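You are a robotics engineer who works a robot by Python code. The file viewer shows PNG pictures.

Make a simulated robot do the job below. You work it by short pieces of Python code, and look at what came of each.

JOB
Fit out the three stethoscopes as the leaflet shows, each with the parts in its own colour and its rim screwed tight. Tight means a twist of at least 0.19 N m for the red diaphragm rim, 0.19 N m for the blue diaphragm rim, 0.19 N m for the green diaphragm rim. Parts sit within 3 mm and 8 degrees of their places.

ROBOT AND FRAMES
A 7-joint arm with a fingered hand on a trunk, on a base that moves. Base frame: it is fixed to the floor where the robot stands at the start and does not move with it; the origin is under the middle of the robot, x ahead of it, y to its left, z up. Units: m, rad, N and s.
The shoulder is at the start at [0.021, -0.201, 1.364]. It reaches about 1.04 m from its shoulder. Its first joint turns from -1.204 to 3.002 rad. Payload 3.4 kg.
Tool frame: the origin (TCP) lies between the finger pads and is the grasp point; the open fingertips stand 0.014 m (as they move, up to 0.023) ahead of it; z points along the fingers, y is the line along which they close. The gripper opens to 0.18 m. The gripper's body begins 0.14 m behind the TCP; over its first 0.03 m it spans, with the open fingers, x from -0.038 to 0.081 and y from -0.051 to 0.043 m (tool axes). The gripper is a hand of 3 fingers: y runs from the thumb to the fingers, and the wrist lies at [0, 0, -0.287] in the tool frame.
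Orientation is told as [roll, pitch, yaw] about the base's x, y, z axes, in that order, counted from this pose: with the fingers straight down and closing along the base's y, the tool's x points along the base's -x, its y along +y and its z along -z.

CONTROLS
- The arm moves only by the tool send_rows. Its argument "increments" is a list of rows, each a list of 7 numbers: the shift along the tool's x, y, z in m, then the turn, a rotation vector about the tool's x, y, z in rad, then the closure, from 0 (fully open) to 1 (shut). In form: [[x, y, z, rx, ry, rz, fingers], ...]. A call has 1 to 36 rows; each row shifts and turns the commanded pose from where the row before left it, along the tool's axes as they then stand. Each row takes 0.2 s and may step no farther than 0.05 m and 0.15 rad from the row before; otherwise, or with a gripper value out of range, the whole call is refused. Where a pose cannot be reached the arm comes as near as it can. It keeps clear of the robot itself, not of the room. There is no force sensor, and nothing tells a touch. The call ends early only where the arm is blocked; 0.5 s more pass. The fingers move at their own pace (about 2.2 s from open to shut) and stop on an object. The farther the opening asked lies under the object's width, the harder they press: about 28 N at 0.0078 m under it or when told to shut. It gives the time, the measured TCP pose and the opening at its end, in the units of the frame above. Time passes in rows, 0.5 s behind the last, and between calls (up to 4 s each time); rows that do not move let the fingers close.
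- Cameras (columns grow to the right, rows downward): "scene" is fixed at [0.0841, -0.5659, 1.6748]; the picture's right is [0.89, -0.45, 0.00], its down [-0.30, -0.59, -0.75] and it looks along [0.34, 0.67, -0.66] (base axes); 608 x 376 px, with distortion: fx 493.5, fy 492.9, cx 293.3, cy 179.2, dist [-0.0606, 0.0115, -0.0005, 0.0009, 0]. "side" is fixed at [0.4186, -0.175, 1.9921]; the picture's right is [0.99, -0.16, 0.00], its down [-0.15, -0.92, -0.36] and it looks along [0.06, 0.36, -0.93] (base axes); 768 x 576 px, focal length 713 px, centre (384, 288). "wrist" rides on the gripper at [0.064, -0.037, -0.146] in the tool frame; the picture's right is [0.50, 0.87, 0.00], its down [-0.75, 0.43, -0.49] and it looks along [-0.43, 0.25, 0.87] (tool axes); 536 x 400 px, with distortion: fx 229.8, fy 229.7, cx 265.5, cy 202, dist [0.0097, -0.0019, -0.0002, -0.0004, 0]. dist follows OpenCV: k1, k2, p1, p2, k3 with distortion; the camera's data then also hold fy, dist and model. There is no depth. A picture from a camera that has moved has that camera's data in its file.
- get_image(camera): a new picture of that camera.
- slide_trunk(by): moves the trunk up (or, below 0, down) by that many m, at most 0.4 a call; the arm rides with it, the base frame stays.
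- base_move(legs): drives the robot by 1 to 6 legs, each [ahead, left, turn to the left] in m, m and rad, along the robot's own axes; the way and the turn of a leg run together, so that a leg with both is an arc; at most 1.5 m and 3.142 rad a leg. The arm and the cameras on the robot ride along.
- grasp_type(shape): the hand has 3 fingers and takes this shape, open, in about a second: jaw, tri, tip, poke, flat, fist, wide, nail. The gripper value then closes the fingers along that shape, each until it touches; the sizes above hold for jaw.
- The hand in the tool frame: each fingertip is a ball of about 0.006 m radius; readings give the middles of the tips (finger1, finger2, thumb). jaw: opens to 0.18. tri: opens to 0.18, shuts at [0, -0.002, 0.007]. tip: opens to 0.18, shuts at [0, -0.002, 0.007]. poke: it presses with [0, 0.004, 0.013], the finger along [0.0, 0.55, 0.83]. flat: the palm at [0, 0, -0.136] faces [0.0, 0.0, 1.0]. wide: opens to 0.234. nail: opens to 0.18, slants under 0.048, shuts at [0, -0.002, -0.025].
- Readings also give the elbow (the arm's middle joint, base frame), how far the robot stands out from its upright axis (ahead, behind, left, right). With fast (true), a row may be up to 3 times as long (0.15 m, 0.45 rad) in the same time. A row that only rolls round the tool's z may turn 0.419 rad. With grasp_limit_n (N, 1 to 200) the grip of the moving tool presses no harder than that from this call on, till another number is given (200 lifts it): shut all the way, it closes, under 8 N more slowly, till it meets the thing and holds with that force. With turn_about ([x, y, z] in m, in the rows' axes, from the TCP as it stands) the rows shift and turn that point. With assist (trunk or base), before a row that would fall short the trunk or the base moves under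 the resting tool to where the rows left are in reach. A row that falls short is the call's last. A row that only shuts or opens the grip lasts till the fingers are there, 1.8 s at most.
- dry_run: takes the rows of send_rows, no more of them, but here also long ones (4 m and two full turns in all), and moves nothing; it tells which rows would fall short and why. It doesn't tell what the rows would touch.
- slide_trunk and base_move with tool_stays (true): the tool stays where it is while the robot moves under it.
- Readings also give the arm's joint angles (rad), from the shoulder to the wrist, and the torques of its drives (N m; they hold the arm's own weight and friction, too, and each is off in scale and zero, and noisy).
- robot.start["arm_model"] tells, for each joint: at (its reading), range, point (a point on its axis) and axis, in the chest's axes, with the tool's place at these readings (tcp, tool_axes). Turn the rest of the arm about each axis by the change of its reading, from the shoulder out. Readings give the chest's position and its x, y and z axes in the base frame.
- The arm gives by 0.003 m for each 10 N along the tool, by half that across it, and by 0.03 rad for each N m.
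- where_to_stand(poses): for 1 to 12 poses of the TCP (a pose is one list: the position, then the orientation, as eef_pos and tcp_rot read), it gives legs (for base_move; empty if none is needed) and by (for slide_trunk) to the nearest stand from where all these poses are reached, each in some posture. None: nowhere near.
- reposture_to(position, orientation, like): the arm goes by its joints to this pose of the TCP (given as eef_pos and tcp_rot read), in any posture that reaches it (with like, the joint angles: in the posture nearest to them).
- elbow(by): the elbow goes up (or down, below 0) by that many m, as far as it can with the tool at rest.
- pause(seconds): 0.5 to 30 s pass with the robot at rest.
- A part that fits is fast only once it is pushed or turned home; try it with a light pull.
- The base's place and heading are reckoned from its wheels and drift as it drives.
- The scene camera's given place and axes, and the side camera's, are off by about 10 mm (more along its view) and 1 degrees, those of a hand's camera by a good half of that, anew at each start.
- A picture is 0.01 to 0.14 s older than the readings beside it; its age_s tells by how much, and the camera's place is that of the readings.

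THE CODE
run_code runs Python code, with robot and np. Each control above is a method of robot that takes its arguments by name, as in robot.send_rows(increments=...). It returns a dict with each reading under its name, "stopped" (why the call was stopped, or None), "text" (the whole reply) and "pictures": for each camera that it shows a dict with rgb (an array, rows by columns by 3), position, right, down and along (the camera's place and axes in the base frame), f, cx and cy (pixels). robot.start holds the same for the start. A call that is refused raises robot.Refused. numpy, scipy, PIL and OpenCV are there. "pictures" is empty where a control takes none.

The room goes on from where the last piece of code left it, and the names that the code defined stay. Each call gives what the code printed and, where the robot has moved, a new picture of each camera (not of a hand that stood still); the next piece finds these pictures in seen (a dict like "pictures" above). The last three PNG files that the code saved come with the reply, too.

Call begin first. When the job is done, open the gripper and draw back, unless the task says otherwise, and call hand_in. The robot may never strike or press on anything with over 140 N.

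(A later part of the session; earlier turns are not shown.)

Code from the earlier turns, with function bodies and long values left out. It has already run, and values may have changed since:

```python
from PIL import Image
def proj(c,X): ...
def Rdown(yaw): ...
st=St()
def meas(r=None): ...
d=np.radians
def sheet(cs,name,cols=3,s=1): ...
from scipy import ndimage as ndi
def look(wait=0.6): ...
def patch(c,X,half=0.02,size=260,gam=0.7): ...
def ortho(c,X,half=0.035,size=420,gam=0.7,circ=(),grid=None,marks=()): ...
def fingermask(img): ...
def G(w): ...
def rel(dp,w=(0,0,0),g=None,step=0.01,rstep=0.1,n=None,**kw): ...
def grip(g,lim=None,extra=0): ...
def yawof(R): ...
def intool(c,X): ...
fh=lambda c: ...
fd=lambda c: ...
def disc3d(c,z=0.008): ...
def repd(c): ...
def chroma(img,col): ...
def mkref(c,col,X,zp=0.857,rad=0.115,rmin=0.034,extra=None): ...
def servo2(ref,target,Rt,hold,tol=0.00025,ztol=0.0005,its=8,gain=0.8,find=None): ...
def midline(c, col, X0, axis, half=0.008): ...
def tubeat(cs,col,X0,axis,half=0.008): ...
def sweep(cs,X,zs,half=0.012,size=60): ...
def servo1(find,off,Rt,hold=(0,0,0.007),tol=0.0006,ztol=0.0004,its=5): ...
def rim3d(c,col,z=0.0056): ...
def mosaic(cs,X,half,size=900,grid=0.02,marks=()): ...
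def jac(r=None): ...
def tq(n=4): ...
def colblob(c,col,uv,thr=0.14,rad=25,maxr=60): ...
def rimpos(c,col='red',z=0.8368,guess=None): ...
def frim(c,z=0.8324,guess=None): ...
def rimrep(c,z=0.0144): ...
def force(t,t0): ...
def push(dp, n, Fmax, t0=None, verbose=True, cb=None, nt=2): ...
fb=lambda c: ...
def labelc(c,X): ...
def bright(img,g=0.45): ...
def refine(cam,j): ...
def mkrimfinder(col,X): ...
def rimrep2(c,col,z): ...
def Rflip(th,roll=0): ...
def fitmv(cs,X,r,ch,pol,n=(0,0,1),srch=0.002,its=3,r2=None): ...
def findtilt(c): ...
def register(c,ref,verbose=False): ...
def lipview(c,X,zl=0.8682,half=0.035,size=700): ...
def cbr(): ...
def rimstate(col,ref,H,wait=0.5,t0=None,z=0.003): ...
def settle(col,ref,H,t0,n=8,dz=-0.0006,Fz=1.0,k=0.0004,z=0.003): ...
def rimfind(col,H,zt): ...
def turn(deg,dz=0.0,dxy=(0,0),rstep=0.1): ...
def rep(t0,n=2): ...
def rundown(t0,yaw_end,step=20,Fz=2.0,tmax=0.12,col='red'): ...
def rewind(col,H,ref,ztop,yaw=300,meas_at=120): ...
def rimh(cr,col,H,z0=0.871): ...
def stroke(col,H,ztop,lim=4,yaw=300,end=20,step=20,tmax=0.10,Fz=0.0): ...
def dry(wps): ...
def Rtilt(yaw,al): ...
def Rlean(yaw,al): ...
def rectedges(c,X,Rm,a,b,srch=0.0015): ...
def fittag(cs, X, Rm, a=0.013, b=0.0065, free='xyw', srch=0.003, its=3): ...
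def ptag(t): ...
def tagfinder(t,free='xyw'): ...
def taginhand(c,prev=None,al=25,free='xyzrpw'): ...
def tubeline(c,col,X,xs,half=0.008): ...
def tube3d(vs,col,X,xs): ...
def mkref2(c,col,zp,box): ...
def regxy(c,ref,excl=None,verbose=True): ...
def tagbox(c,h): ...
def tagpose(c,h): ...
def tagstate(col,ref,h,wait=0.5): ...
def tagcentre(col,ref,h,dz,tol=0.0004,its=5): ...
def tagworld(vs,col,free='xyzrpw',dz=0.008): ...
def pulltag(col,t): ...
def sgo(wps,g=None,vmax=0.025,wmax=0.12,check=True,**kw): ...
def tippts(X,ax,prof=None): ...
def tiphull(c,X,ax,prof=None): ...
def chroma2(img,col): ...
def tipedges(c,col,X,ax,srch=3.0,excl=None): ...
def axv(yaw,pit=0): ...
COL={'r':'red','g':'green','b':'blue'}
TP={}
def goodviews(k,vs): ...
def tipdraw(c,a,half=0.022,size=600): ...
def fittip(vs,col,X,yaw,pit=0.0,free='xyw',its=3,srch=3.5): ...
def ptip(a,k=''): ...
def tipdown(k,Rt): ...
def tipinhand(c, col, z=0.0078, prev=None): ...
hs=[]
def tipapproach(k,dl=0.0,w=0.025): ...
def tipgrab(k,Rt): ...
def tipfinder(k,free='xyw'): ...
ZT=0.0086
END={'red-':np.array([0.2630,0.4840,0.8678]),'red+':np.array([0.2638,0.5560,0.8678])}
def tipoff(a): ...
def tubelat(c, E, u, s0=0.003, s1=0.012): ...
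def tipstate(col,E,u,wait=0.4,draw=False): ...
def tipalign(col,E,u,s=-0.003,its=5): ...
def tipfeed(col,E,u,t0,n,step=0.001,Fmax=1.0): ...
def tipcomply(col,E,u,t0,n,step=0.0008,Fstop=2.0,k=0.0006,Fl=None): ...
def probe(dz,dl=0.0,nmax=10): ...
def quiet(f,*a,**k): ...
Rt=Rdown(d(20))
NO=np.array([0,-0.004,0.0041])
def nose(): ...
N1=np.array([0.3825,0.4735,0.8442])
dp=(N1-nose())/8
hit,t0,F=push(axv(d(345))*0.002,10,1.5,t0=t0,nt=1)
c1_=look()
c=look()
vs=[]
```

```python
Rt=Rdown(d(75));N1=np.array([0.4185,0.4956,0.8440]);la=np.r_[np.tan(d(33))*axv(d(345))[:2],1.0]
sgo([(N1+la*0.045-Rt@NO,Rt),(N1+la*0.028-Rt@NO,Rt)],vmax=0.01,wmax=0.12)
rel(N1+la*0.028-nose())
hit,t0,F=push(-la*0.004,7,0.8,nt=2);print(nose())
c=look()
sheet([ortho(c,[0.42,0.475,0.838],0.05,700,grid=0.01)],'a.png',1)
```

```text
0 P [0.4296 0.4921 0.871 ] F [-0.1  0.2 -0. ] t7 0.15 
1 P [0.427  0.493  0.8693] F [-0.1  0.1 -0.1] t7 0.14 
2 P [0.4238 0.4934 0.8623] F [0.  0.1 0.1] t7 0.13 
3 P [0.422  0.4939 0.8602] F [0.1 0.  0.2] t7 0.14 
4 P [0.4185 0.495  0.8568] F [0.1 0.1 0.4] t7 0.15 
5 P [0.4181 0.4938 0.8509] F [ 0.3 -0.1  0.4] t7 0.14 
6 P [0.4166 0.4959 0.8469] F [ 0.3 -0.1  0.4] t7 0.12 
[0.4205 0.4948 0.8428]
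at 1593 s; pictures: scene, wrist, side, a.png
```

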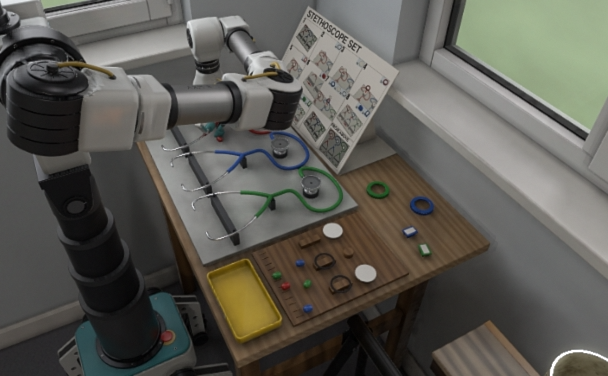

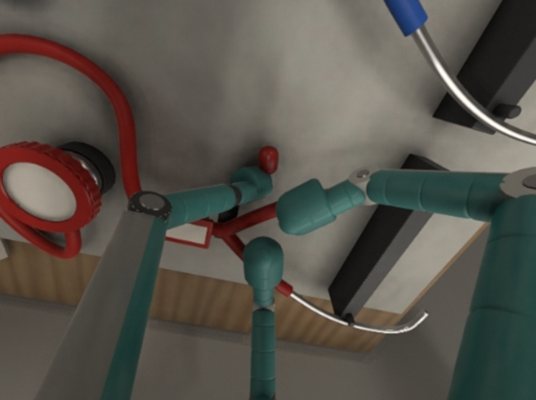

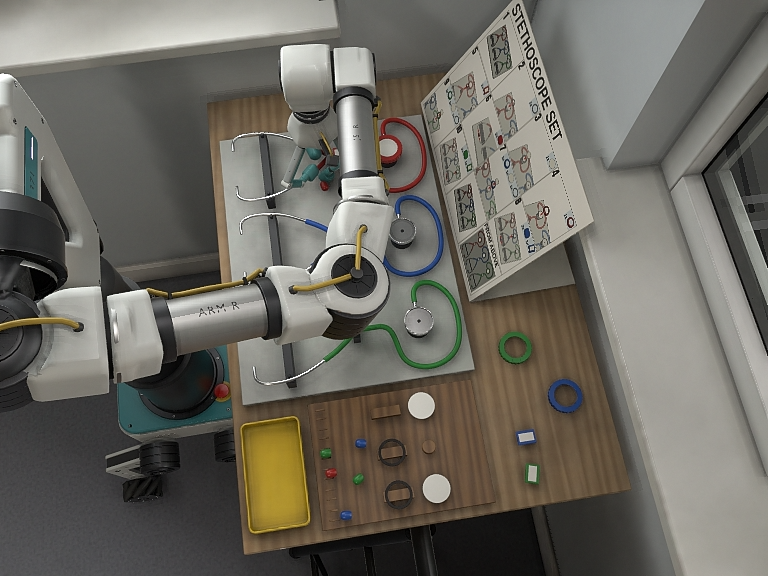

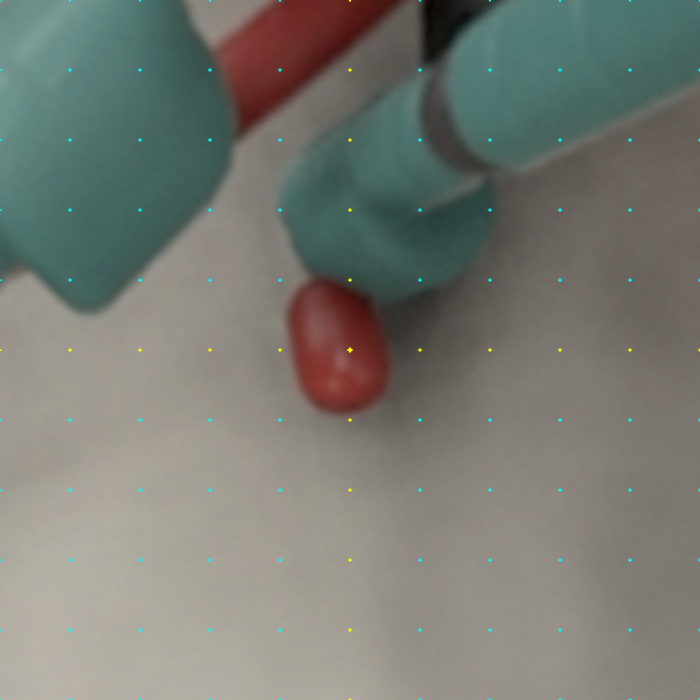

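```python
a=fittip([c],'red',np.array([0.4183,0.4755,0.838]),d(102));ptip(a)
rel([-0.003,0,0.0006])
goal=np.array([0.428,0.438]);ims=[]
for i in range(16):
    c=look(0.5);a=fittip([c],'red',a['X'],a['yaw'],srch=5);n_=c['P']+c['R']@(NO+np.array([0,0.002,0]))
    F=force(np.array(st.r['joint torques']),t0)
    print(i,a['X'][:2].round(4),'yaw %.0f'%np.degrees(a['yaw']),'res %.2f'%a['res'],'nose',n_.round(4),F.round(1))
    if i%4==0: ims.append(ortho(c,[0.42,0.46,0.838],0.05,450,grid=0.01))
    if a['X'][1]<goal[1]+0.002 or F[2]>2.5: break
    ax=axv(a['yaw'])
    tgt=a['X']+ax*0.0135;dp=(tgt-n_);dp[2]=0
    lat=dp-(dp@ax)*ax;lat*=min(1,0.002/max(np.linalg.norm(lat),1e-9))
    rel(-ax*0.003+lat*0.7,step=0.0012);a['X']=a['X']-ax*0.0025
ims.append(ortho(c,[0.42,0.46,0.838],0.05,450,grid=0.01));sheet(ims,'a.png',3)
```

```text
[0.4185 0.4749 0.838 ] yaw 105.0 pit 0.0 res 0.30 n 44 bias -0.86
0 [0.4174 0.476 ] yaw 106 res 0.38 nose [0.4137 0.4958 0.845 ] [ 0.5 -0.2  0.9]
1 [0.4172 0.4744] yaw 106 res 0.20 nose [0.4124 0.4909 0.8441] [ 0.6 -0.4  0.8]
2 [0.4169 0.4731] yaw 104 res 0.18 nose [0.4124 0.4886 0.8431] [ 0.4 -0.2  0.8]
3 [0.4179 0.4711] yaw 101 res 0.22 nose [0.4141 0.486  0.8445] [ 0.3 -0.2  0.4]
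4 [0.4183 0.4679] yaw 99 res 0.22 nose [0.4152 0.4827 0.8436] [ 0.2 -0.   0.7]
5 [0.4179 0.4662] yaw 100 res 0.27 nose [0.4159 0.4805 0.8444] [ 0.3 -0.   0.5]
6 [0.4183 0.4638] yaw 102 res 0.31 nose [0.4165 0.478  0.8454] [ 0.3 -0.2  0.8]
7 [0.4184 0.4604] yaw 101 res 0.24 nose [0.4161 0.4748 0.8443] [ 0.3 -0.2  0.4]
8 [0.419  0.4575] yaw 102 res 0.24 nose [0.4166 0.4719 0.8446] [0.1 0.1 0.4]
9 [0.4185 0.4547] yaw 98 res 0.26 nose [0.4166 0.4691 0.8441] [ 0.2 -0.   0.5]
10 [0.4198 0.4514] yaw 99 res 0.26 nose [0.4179 0.4656 0.8449] [ 0.   0.3 -0.3]
11 [0.4193 0.4493] yaw 100 res 0.27 nose [0.4179 0.4634 0.8449] [ 0.2 -0.   0.4]
12 [0.4197 0.4451] yaw 99 res 0.26 nose [0.4182 0.4594 0.844 ] [0.1 0.1 0.7]
13 [0.4195 0.444 ] yaw 99 res 0.24 nose [0.4181 0.4581 0.845 ] [0.  0.3 0.3]
14 [0.4198 0.4393] yaw 100 res 0.28 nose [0.4177 0.4534 0.8448] [ 0.2 -0.   0.6]
at 1616 s; pictures: scene, wrist, side, a.png
```

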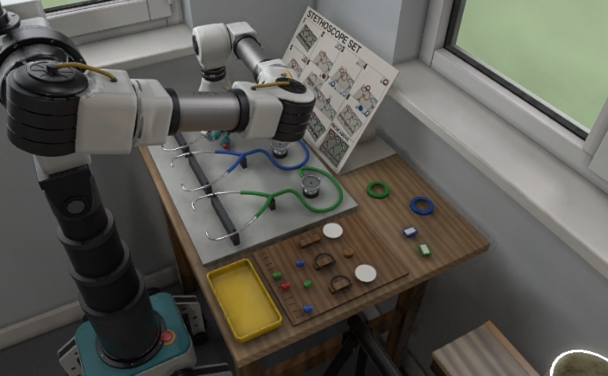

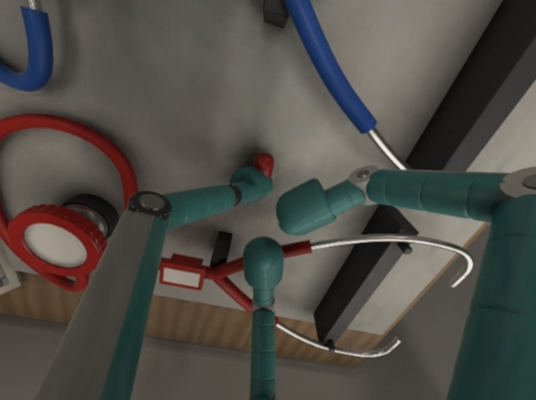

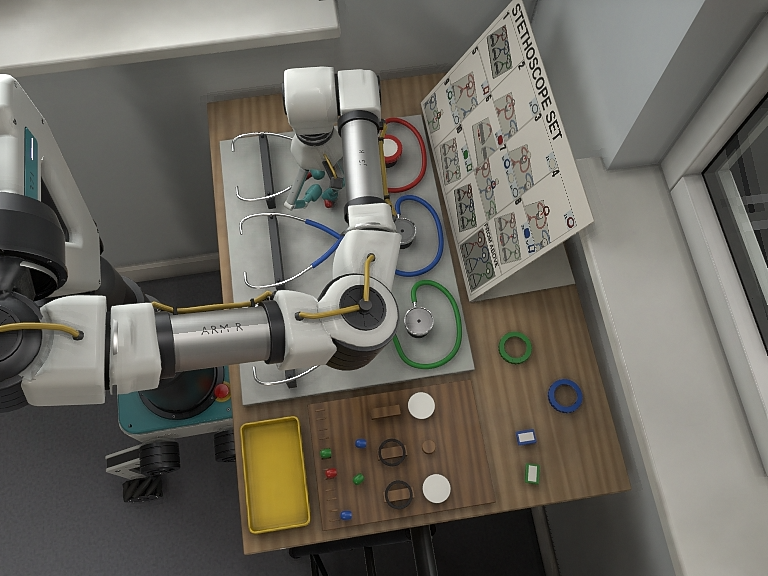

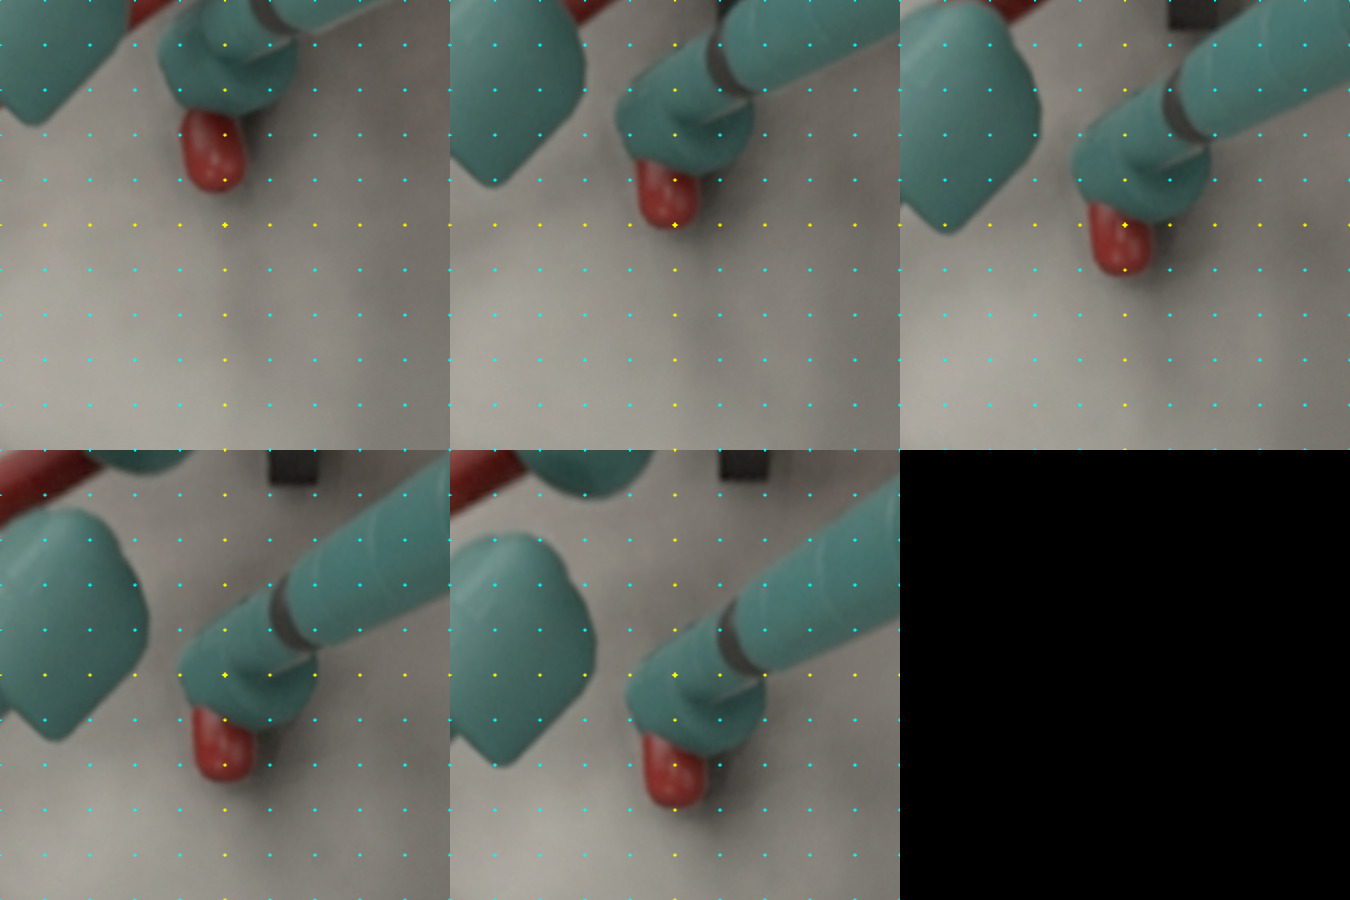

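```python
TP['r1']=a
rel(axv(a['yaw'])*0.005,step=0.002);rel([0,0,0.075],step=0.01)
st.r=robot.grasp_type(shape='tri');st.grip=0.0
grip(G(0.07),lim=5)
sgo([(np.array([0.42,0.25,0.93]),Rdown(d(120))),(np.array([0.42,0.02,0.92]),Rdown(d(150)))],vmax=0.035)
wps=[(np.array([0.39,0.0,0.90]),Rlean(150,28)),(np.array([0.355,-0.005,0.893]),Rlean(150,55))]
print(dry(wps))
for p,R in wps: print(p+R@np.array([0.064,-0.037,-0.146]),p+R@np.array([0,0,-0.287]))
```

```text
every row is in reach
fingertips at the last pose, as now bent (base frame): [[0.362, -0.041, 0.872], [0.326, -0.004, 0.922], [0.362, 0.031, 0.872]]
[0.5238 0.     0.9942] [0.5247 0.     1.1534]
[ 0.517  -0.005   0.9162] [ 0.5901 -0.005   1.0576]
at 1628 s; pictures: scene, wrist, side
```

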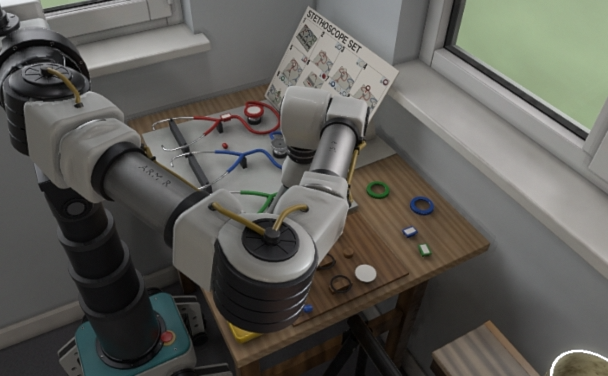

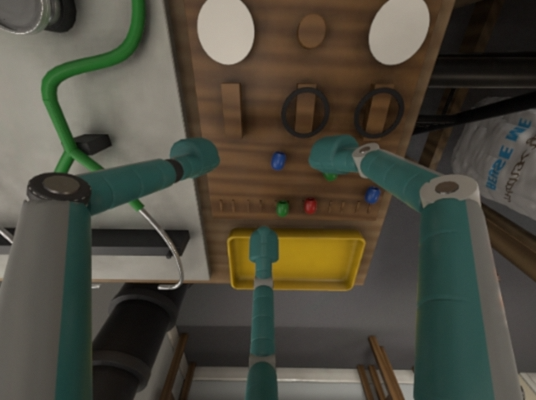

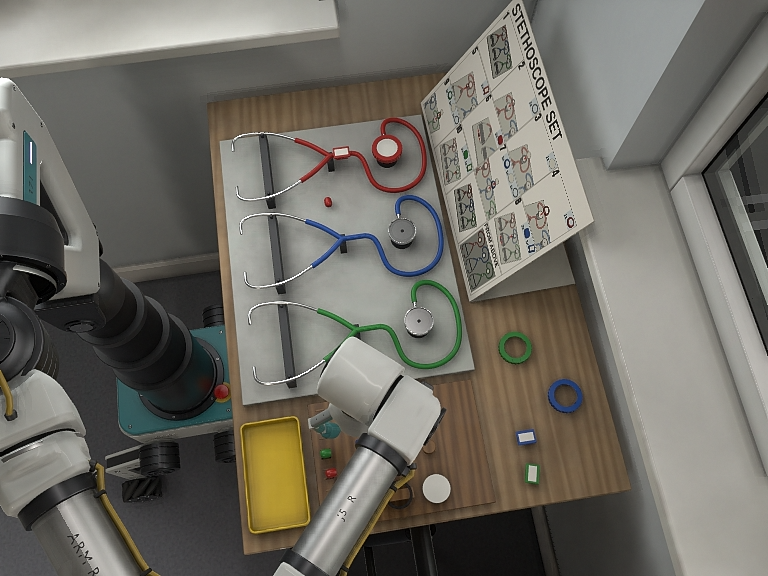

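```python
sgo(wps,vmax=0.02,wmax=0.1);cL=look();cL2=look(0.5);cL3=look(0.5)
cm=dict(cL);cm['rgb']=((cL['rgb'].astype(float)+cL2['rgb']+cL3['rgb'])/3).astype(np.uint8)
ims=[patch(cm,np.r_[TP[k]['X'][:2],0.8342],0.013,450,gam=0.5) for k in ('b1','g1','r2','g2')]
sheet(ims,'a.png',4)
Image.fromarray(cL['rgb']).resize((1072,800),Image.LANCZOS).save('b.png')
sgo([wps[0],(np.array([0.42,0.02,0.92]),Rdown(d(150)))],vmax=0.02,wmax=0.1)
```

```text
at 1638 s; pictures: scene, wrist, side, a.png, b.png
```

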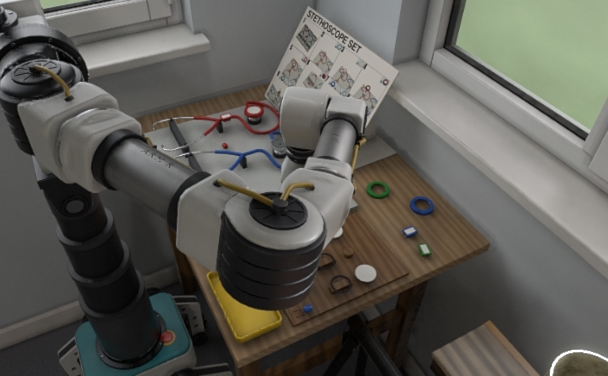

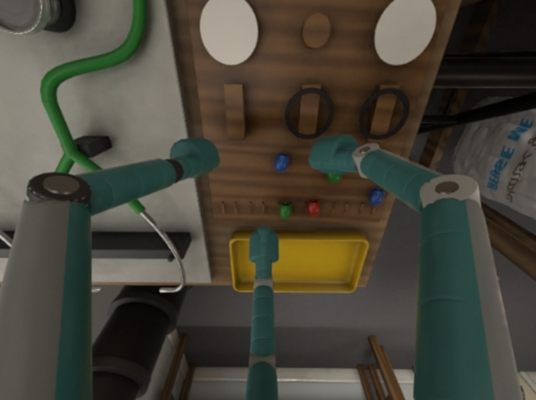

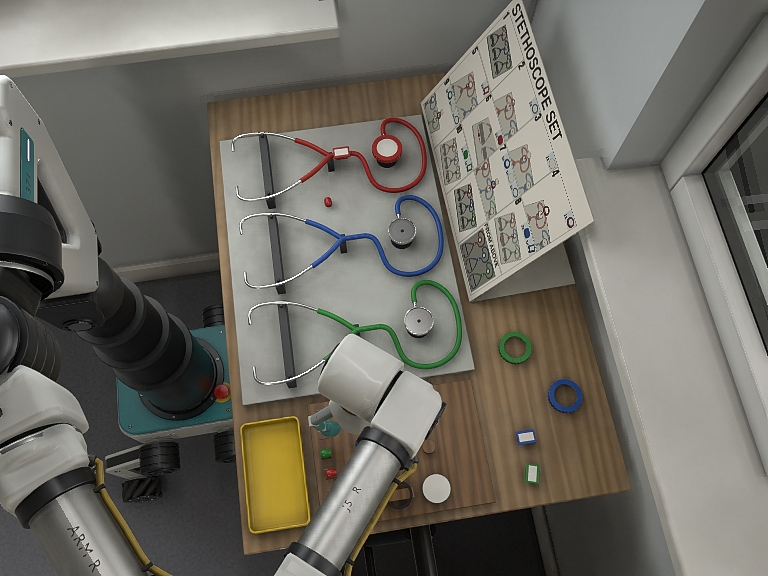

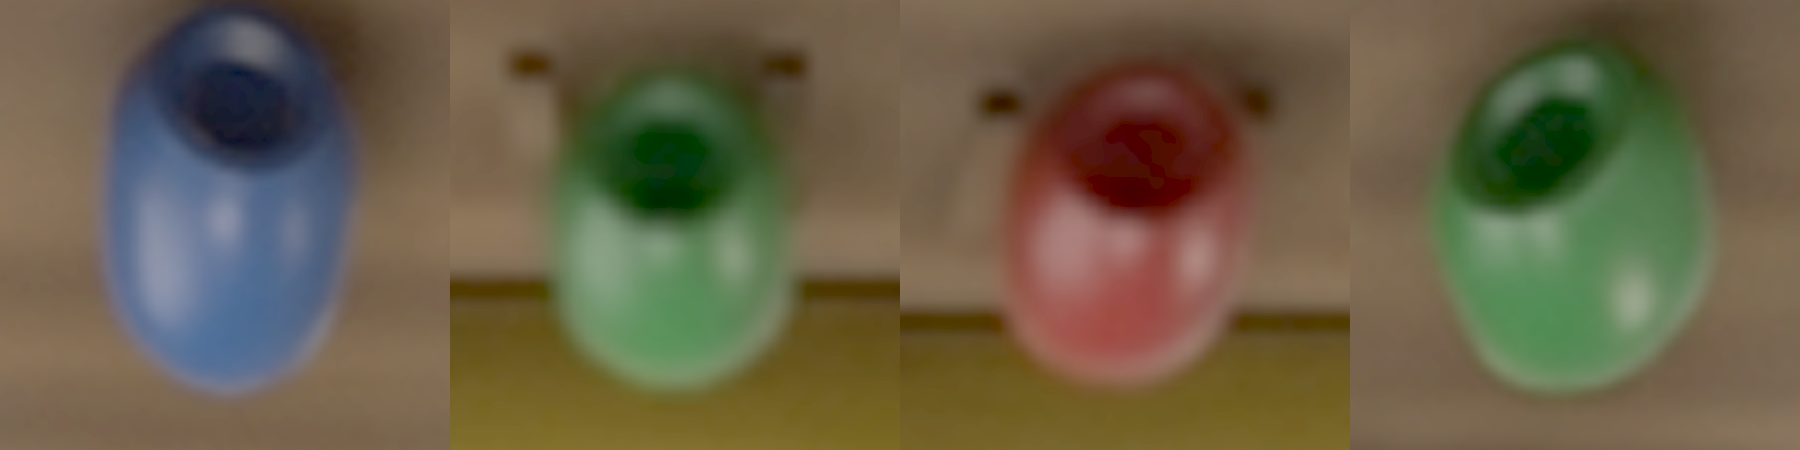

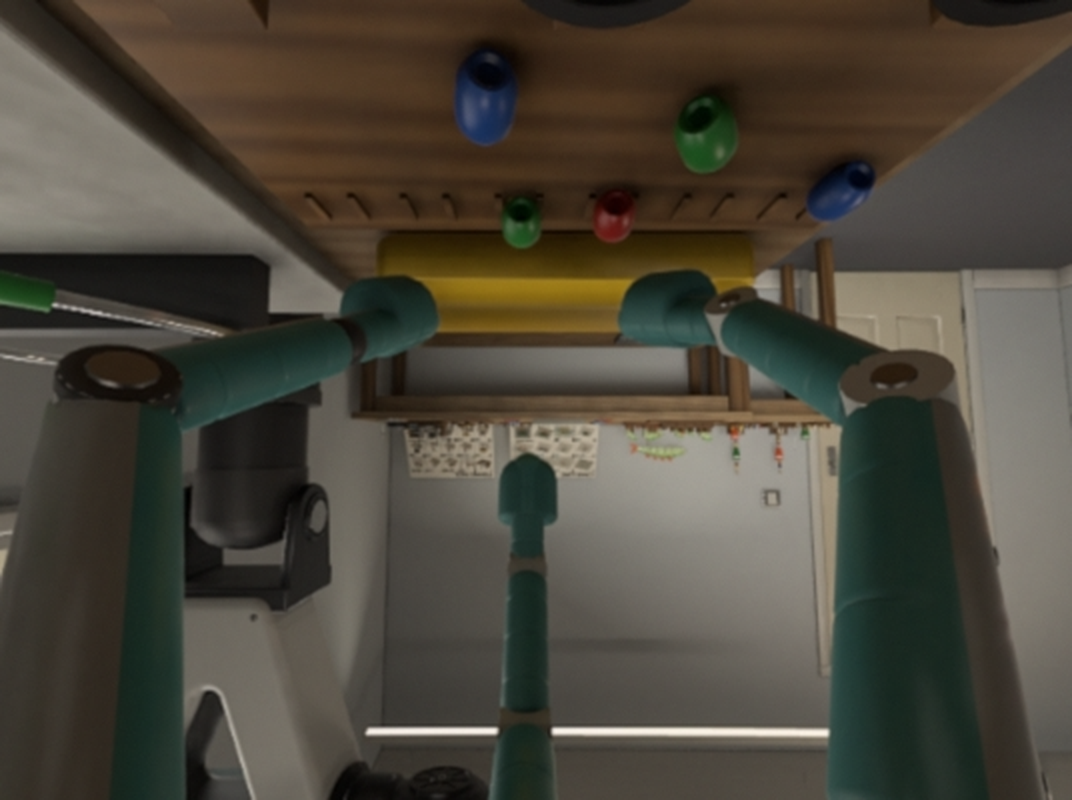

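```python
for k in TP: TP[k]['z']=0.8346
TP['r1']['z']=0.8385
def tipfinder(k,free='xyw'):
    def f(c):
        a=fittip([c],COL[k[0]],np.r_[TP[k]['X'][:2],TP[k]['z']],TP[k]['yaw'],free=free);assert a and a['n']>24 and a['res']<1.2,a and (a['n'],a['res']);ptip(a,'  '+k);return a['X']
    return f
def tipdown(k,Rt):
    ax=axv(TP[k]['yaw']);l=np.array([-ax[1],ax[0],0]);off=-0.0009*ax+0.0006*l
    c,e=servo1(tipfinder(k),off+np.array([0,0,0.0035]),Rt,hold=(0,0,0.007),tol=0.0005,ztol=0.001,its=4)
    hit,t0,F=push([0,0,-0.0006],10,0.8)
    if F[2]>2.5: rel([0,0,0.0003])
    c=look();X=tipfinder(k)(c);print('in tool',(intool(c,X)*1000).round(1));return c
sgo([(np.array([0.42,0.2,0.93]),Rdown(d(200))),(np.array([0.42,0.43,0.92]),Rdown(d(250)))],vmax=0.035)
Rt=tipapproach('r1')
a=tipgrab('r1',Rt)
for lim in (3,5,8):
    grip(1.0,lim=lim,extra=1);print('lim',lim)
    for j in range(3): a=tipinhand(look(2),'red')
sheet([tipdraw(a['ct'],a,size=360) for a in hs],'a.png',5)
```

```text
r1 [0.4208 0.4417 0.8385] yaw 94.9 pit -0.0 res 0.22 n 48 bias -0.80
servo err mm [  1.63   1.35 -10.42] rot [ 0.0024 -0.0014  0.0037]
  r1 [0.4205 0.4416 0.8385] yaw 95.1 pit -0.0 res 0.32 n 48 bias -0.85
servo err mm [-1.17 -0.21  0.34] rot [ 0.0021 -0.0014  0.0044]
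  r1 [0.4213 0.4415 0.8385] yaw 95.2 pit -0.0 res 0.30 n 48 bias -0.87
servo err mm [ 0.18 -0.14  0.22] rot [ 0.0027 -0.0011  0.0031]
  r1 [0.4214 0.4415 0.8385] yaw 95.0 pit -0.0 res 0.29 n 48 bias -0.85
servo err mm [ -0.23  -0.27 -12.28] rot [ 0.0027 -0.0011  0.0031]
  r1 [0.4213 0.4408 0.8385] yaw 95.9 pit -0.0 res 0.39 n 48 bias -0.74
servo err mm [ 0.22  0.2  -0.37] rot [ 0.0035 -0.0002  0.0028]
0 P [0.4198 0.4402 0.8476] F [-0.1  0.2 -0.4] t7 0.14 
1 P [0.4183 0.4391 0.8468] F [-0.   0.  -0.1] t7 0.14 
2 P [0.4198 0.4405 0.8462] F [-0.  -0.  -0.2] t7 0.13 
3 P [0.4199 0.44   0.8457] F [0.1 0.2 1.1] t7 0.13 
  r1 [0.4204 0.4413 0.8385] yaw 95.3 pit -0.0 res 0.35 n 48 bias -0.83
in tool [2.  0.4 7. ]
TCP z 0.8455493653469309
t 1660 in hand (mouth +x) mm [ 1.2 -1.3 -7.8] yaw -4.1 res 0.36 n 48 bias -0.77 R [18.3 18.9 19.1]
t 1662 in hand (mouth +x) mm [ 1.9  0.3 -7.8] yaw -5.7 res 0.51 n 37 bias -0.73 R [13.3 11.2 13.5]
t 1663 in hand (mouth +x) mm [ 2.1  0.3 -7.8] yaw -6.6 res 0.56 n 38 bias -0.78 R [13.3 11.2 13.5]
t 1665 in hand (mouth +x) mm [ 2.2  0.3 -7.8] yaw -6.1 res 0.55 n 37 bias -0.81 R [13.3 11.2 13.5]
lim 3
t 1667 in hand (mouth +x) mm [ 2.5 -0.1 -7.8] yaw -5.4 res 0.47 n 35 bias -0.52 R [11.8 11.2 13.5]
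t 1669 in hand (mouth +x) mm [ 2.2  0.  -7.8] yaw -6.4 res 0.57 n 37 bias -0.57 R [11.8 11.2 13.5]
t 1671 in hand (mouth +x) mm [ 2.3  0.  -7.8] yaw -7.7 res 0.54 n 36 bias -0.54 R [11.8 11.2 13.5]
lim 5
t 1674 in hand (mouth +x) mm [ 2.2  0.6 -7.8] yaw -3.8 res 0.63 n 34 bias -0.60 R [11.8 10.4 13.5]
t 1676 in hand (mouth +x) mm [ 2.3  0.3 -7.8] yaw -7.8 res 0.57 n 36 bias -0.61 R [11.8 10.4 13.5]
t 1678 in hand (mouth +x) mm [ 2.2  0.3 -7.8] yaw -7.6 res 0.63 n 36 bias -0.54 R [11.8 10.4 13.5]
lim 8
t 1681 in hand (mouth +x) mm [ 2.6  0.2 -7.8] yaw -3.2 res 0.64 n 30 bias -0.54 R [11.6 10.7 13.2]
t 1683 in hand (mouth +x) mm [ 2.7  0.  -7.8] yaw -2.9 res 0.63 n 29 bias -0.52 R [13.1 10.7 13.2]
t 1685 in hand (mouth +x) mm [ 2.7 -0.  -7.8] yaw -2.7 res 0.66 n 30 bias -0.53 R [13.1 10.7 13.2]
at 1685 s; pictures: scene, wrist, side, a.png
```

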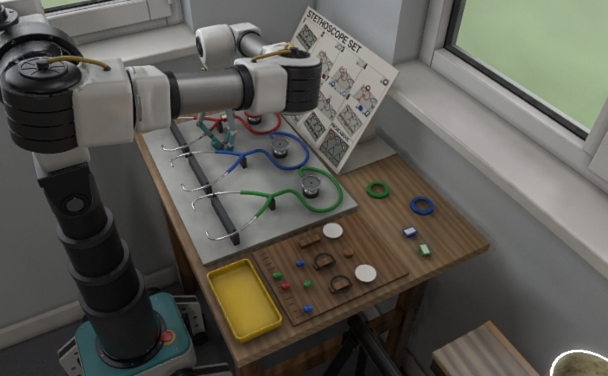

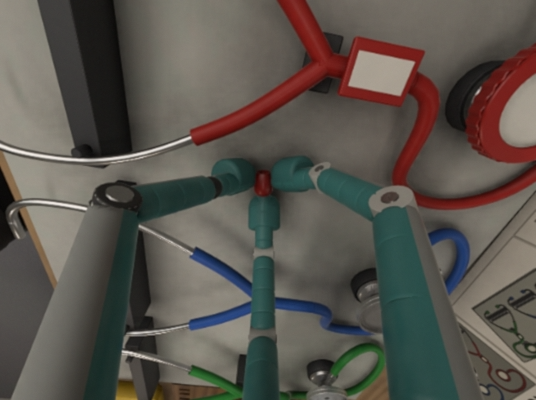

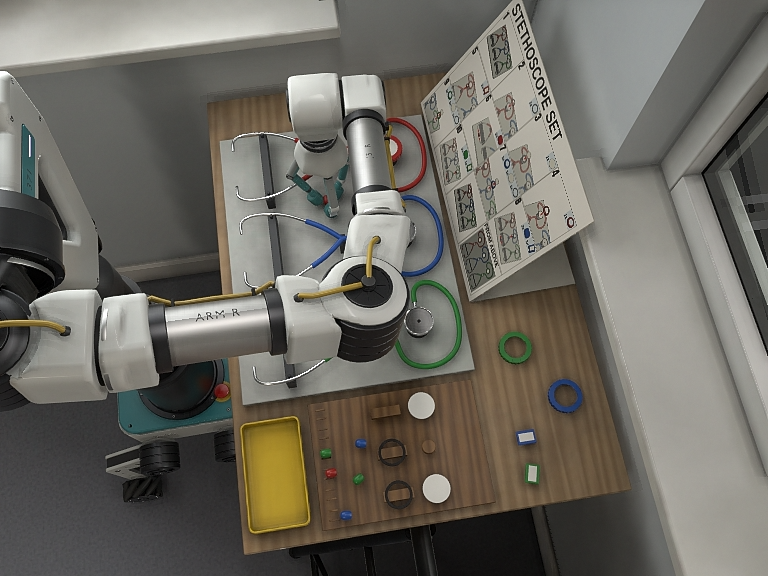

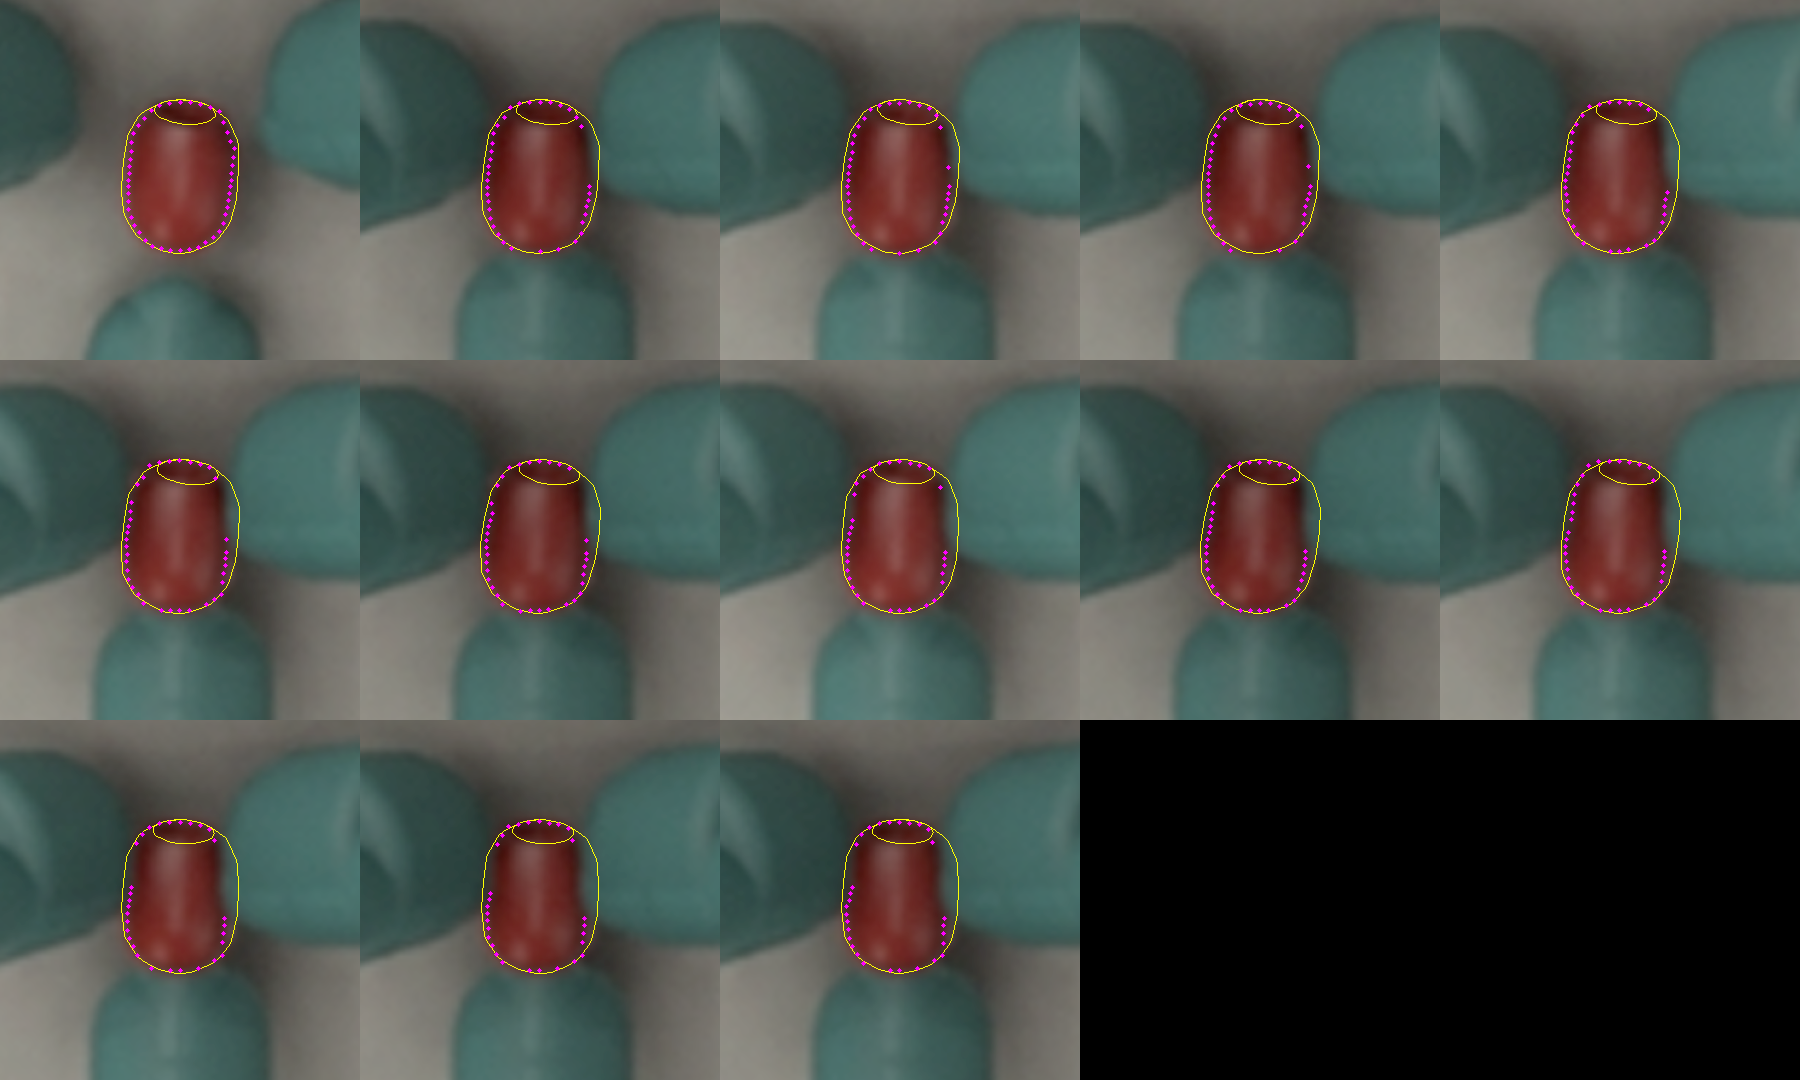

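```python
hit,t0,F=push([0,0,-0.0007],8,0.6)
grip(G(0.025),lim=3,extra=1)
rel([0,0,0.003],step=0.001)
def tipupdate(k,n=2):
    o=[fittip([look(0.5)],COL[k[0]],np.r_[TP[k]['X'][:2],TP[k]['z']],TP[k]['yaw'],srch=5) for i in range(n)]
    TP[k]['X']=o[-1]['X'];TP[k]['yaw']=np.mean([x['yaw'] for x in o]);ptip(o[-1],k)
    return Rdown(d(150)+TP[k]['yaw'])
Rt=tipupdate('r1')
a=tipgrab('r1',Rt)
grip(1.0,lim=4,extra=1);a=tipinhand(look(1),'red',ZT);a=tipinhand(look(1),'red',ZT)
sheet([tipdraw(a['ct'],a,size=360) for a in hs],'a.png',6)
```

```text
0 P [0.4196 0.4399 0.8499] F [ 0.  0. -0.] t7 0.15 
1 P [0.4196 0.44   0.8499] F [ 0.1 -0.1 -0. ] t7 0.13 
2 P [0.42   0.4398 0.849 ] F [ 0.   0.1 -0. ] t7 0.15 
3 P [0.4207 0.4401 0.8488] F [ 0.1  0.  -0.2] t7 0.15 
4 P [0.4194 0.4407 0.8484] F [ 0.1 -0.  -0.1] t7 0.14 
5 P [0.4189 0.4401 0.8464] F [-0.   0.2  1.1] t7 0.14 
r1 [0.4197 0.4422 0.8385] yaw 99.1 pit -0.0 res 0.37 n 48 bias -0.77
  r1 [0.4197 0.4423 0.8385] yaw 99.3 pit -0.0 res 0.34 n 48 bias -0.78
servo err mm [-0.42  1.8   0.67] rot [ 0.0027 -0.0013 -0.0005]
  r1 [0.4201 0.443  0.8385] yaw 99.3 pit -0.0 res 0.41 n 48 bias -0.81
servo err mm [ 0.37 -0.65 -0.69] rot [ 0.0029 -0.0009 -0.0012]
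  r1 [0.4204 0.4432 0.8385] yaw 99.7 pit -0.0 res 0.39 n 48 bias -0.81
servo err mm [-0.15  1.36  0.49] rot [ 0.0033 -0.0005  0.0001]
  r1 [0.4208 0.4425 0.8385] yaw 99.6 pit -0.0 res 0.38 n 48 bias -0.77
servo err mm [-0.23 -0.18 -0.31] rot [ 0.0033 -0.0007 -0.0004]
0 P [0.4202 0.4415 0.8492] F [ 0.1 -0.1 -0.1] t7 0.14 
1 P [0.4191 0.4415 0.8475] F [ 0.1 -0.1 -0.1] t7 0.15 
2 P [0.4186 0.4419 0.8478] F [ 0.1 -0.4  1.2] t7 0.21 
  r1 [0.42   0.442  0.8385] yaw 99.5 pit -0.0 res 0.38 n 48 bias -0.77
in tool [ 0.2 -0.1  7.8]
TCP z 0.8463254588243332
t 1709 in hand (mouth +x) mm [ 0.2  0.  -7.8] yaw 0.0 res 0.38 n 48 bias -0.78 R [19.2 18.4 18.8]
t 1711 in hand (mouth +x) mm [ 0.  -1.9 -7.8] yaw -7.7 res 0.48 n 37 bias -0.79 R [14.8 14.2 12.1]
t 1713 in hand (mouth +x) mm [ 0.1 -2.  -7.8] yaw -8.0 res 0.58 n 39 bias -0.69 R [14.8 14.2 12.1]
t 1714 in hand (mouth +x) mm [ 0.2 -1.9 -7.8] yaw -7.7 res 0.51 n 38 bias -0.82 R [14.8 14.2 12.1]
t 1716 in hand (mouth +x) mm [-0.4 -2.  -8.6] yaw -3.8 res 0.59 n 33 bias -0.84 R [14.7 13.5 10.6]
t 1717 in hand (mouth +x) mm [-0.5 -2.  -8.6] yaw -9.1 res 0.55 n 37 bias -0.76 R [14.2 12.7 10.6]
at 1717 s; pictures: scene, wrist, side
```

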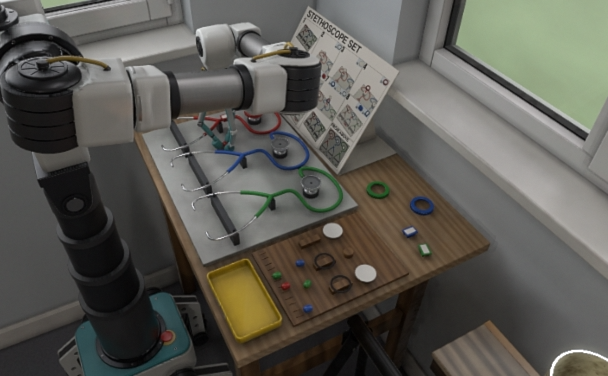

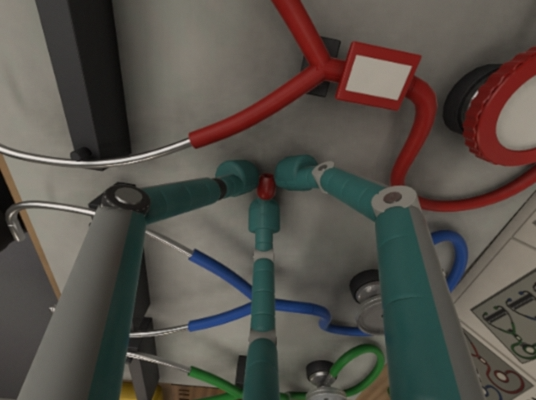

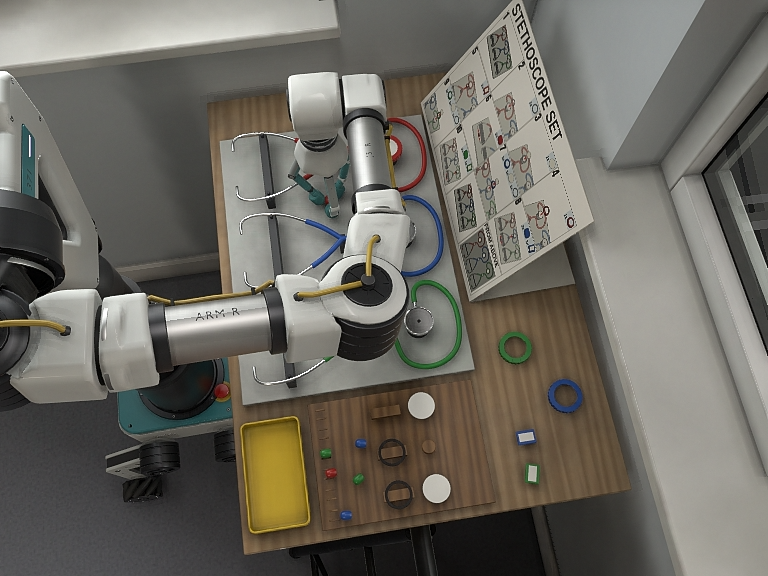

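```python
sheet([patch(a['ct'],np.array([0,0,-ZT]),0.02,450) for a in hs],'b.png',3)
print([np.round(x['ct']['tips'],4).tolist() for x in hs[-2:]])
```

```text
[[[0.0126, 0.0076, 0.0073], [-0.0108, 0.0081, 0.007], [0.0, -0.0106, 0.0061]], [[0.0116, 0.0082, 0.0067], [-0.0112, 0.0059, 0.0068], [0.0, -0.0106, 0.0061]]]
at 1717 s; pictures: b.png
```

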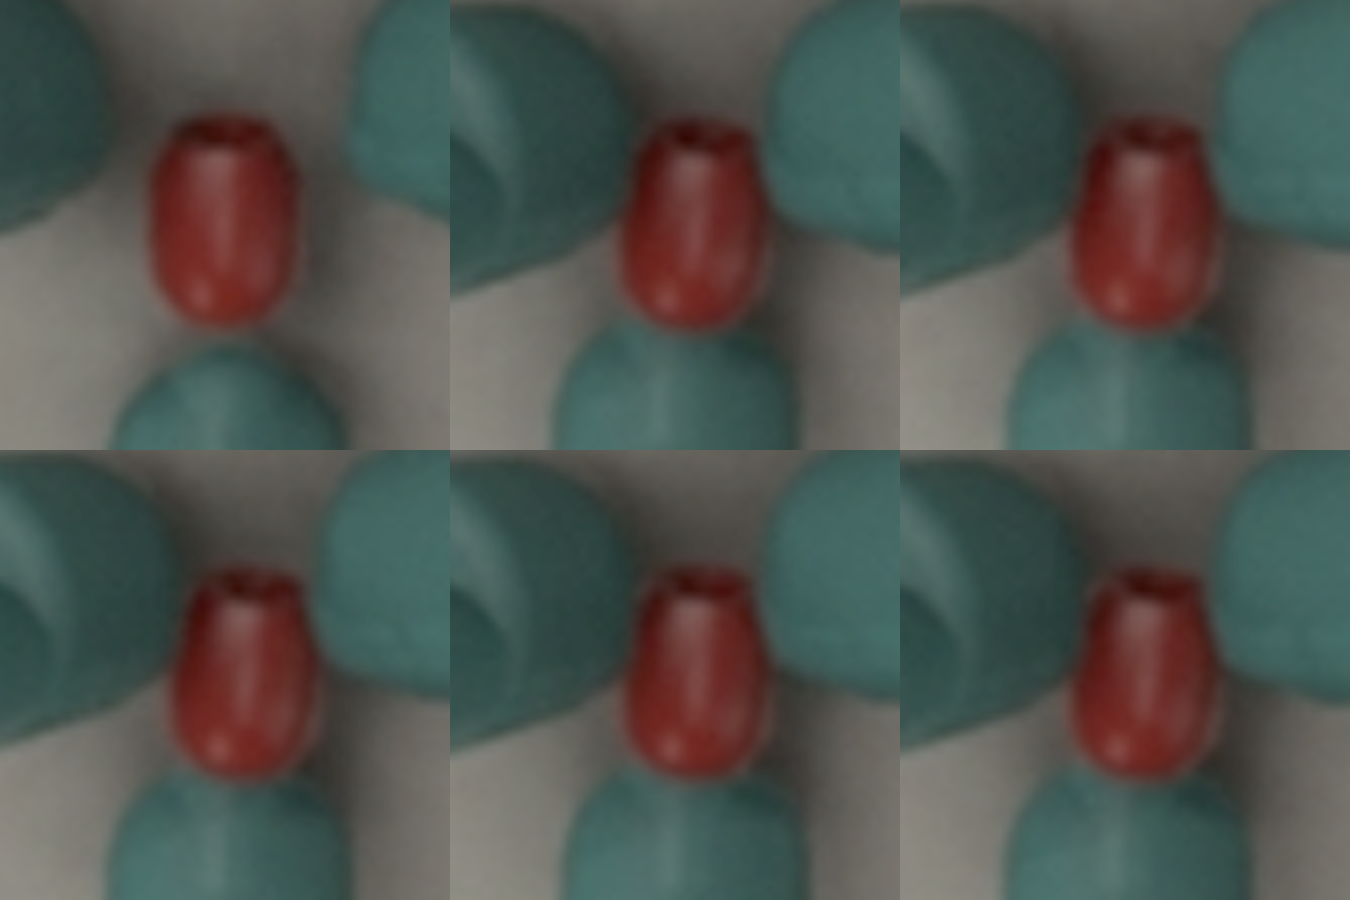

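```python
def tipedges(c,col,X,ax,srch=3.0,excl=None):
    eq=tiphull(c,X,ax);u0=proj(c,X);I=chroma2(c['rgb'],col);fm=fingermask(c['rgb']).astype(np.float32)
    a=np.linspace(0,2*np.pi,64,endpoint=False);U=np.c_[np.cos(a),np.sin(a)]
    den=U@eq[:,:2].T;tt=np.where(den>1e-6,-(eq[:,:2]@u0+eq[:,2])/np.maximum(den,1e-6),1e9).min(1)
    rs=np.arange(-srch-1,srch+1,0.1);uv=u0+U[:,None]*(tt[:,None]+rs)[...,None]
    V=ndi.map_coordinates(I,[uv[...,1],uv[...,0]],order=3,mode='nearest');F=ndi.map_coordinates(fm,[uv[...,1],uv[...,0]],order=0,cval=1)
    Gd=-ndi.gaussian_filter1d(V,5,axis=1,order=1);j=Gd[:,10:-10].argmax(1)+10;ii=np.arange(len(a));stg=Gd[ii,j]
    ok=(F[ii,j]==0)&(F[ii,np.minimum(j+12,len(rs)-1)]==0)&(j>10)&(j<len(rs)-11)&(stg>0.35*np.median(stg))&(stg>0.001)
    return uv[ii,j][ok]
for x in list(hs): a=tipinhand(x['ct'],'red',ZT)
hs.clear()
for p,yw in [((0.42,0.44,0.895),248),((0.34,0.50,0.905),242),((0.265,0.537,0.90),240)]:
    sgo([(np.array(p),Rdown(d(yw)))],vmax=0.018,wmax=0.08)
    a=tipinhand(look(),'red',ZT)
E=END['red+'];u=axv(d(89.4));l=np.array([-u[1],u[0],0]);yh=np.mean([x['yaw'] for x in hs]);Rt=Rdown(d(150+89.4)-yh);print(yawof(Rt))
sgo([(E-u*0.015-Rt@tipoff(a)+np.array([0,0,0.012]),Rt),(E-u*0.015-Rt@tipoff(a),Rt)],vmax=0.008)
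e,a=tipalign('red',E,u,s=-0.0045)
sheet([tipdraw(a['ct'],a,size=700),ortho(a['c'],E,0.035,700,grid=0.005)],'a.png',2)
```

```text
t 1717 in hand (mouth +x) mm [-0.   0.1 -8.6] yaw -0.4 res 0.38 n 60 bias -0.76 R [19.2 18.4 18.8]
t 1717 in hand (mouth +x) mm [-0.  -1.8 -8.6] yaw -5.9 res 0.43 n 32 bias -0.89 R [14.8 14.2 12.1]
t 1717 in hand (mouth +x) mm [ 0.3 -1.8 -8.6] yaw -5.0 res 0.49 n 31 bias -0.97 R [14.8 14.2 12.1]
t 1717 in hand (mouth +x) mm [ 0.1 -1.8 -8.6] yaw -3.9 res 0.45 n 33 bias -0.82 R [14.8 14.2 12.1]
t 1717 in hand (mouth +x) mm [ 0.2 -2.  -8.6] yaw -3.7 res 0.45 n 30 bias -0.85 R [14.7 13.5 10.6]
t 1717 in hand (mouth +x) mm [ 0.1 -1.9 -8.6] yaw -6.4 res 0.37 n 28 bias -0.97 R [14.2 12.7 10.6]
t 1719 in hand (mouth +x) mm [-0.4 -1.9 -8.6] yaw -3.2 res 0.27 n 34 bias -1.16 R [14.2 12.5  9.9]
t 1722 in hand (mouth +x) mm [-0.4 -1.8 -8.6] yaw -3.2 res 0.23 n 32 bias -1.01 R [14.2 12.5  9.9]
t 1724 in hand (mouth +x) mm [-0.5 -1.9 -8.6] yaw -4.6 res 0.21 n 34 bias -1.07 R [14.2 12.5  9.9]
243.07473385467068
t 1726 in hand (mouth +x) mm [-0.5 -1.9 -8.6] yaw -5.1 res 0.20 n 33 bias -0.98 R [14.2 12.5  9.9]
   mouth past end -6.5 lat 1.8 (tube -0.9) dz -0.4 mm, yaw err -1.0
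t 1728 in hand (mouth +x) mm [-0.5 -1.9 -8.6] yaw -4.8 res 0.24 n 34 bias -1.02 R [14.2 12.5  9.9]
   mouth past end -3.6 lat 0.7 (tube -0.5) dz 0.5 mm, yaw err -0.9
t 1729 in hand (mouth +x) mm [-0.6 -1.9 -8.6] yaw -4.5 res 0.20 n 35 bias -1.01 R [14.2 12.5  9.9]
   mouth past end -5.5 lat 0.3 (tube -0.5) dz 0.8 mm, yaw err -0.5
t 1729 in hand (mouth +x) mm [-0.5 -1.9 -8.6] yaw -4.8 res 0.23 n 34 bias -1.00 R [14.2 12.5  9.9]
   mouth past end -4.5 lat -0.0 (tube -0.6) dz 0.5 mm, yaw err -0.7
at 1729 s; pictures: scene, wrist, side, a.png
```

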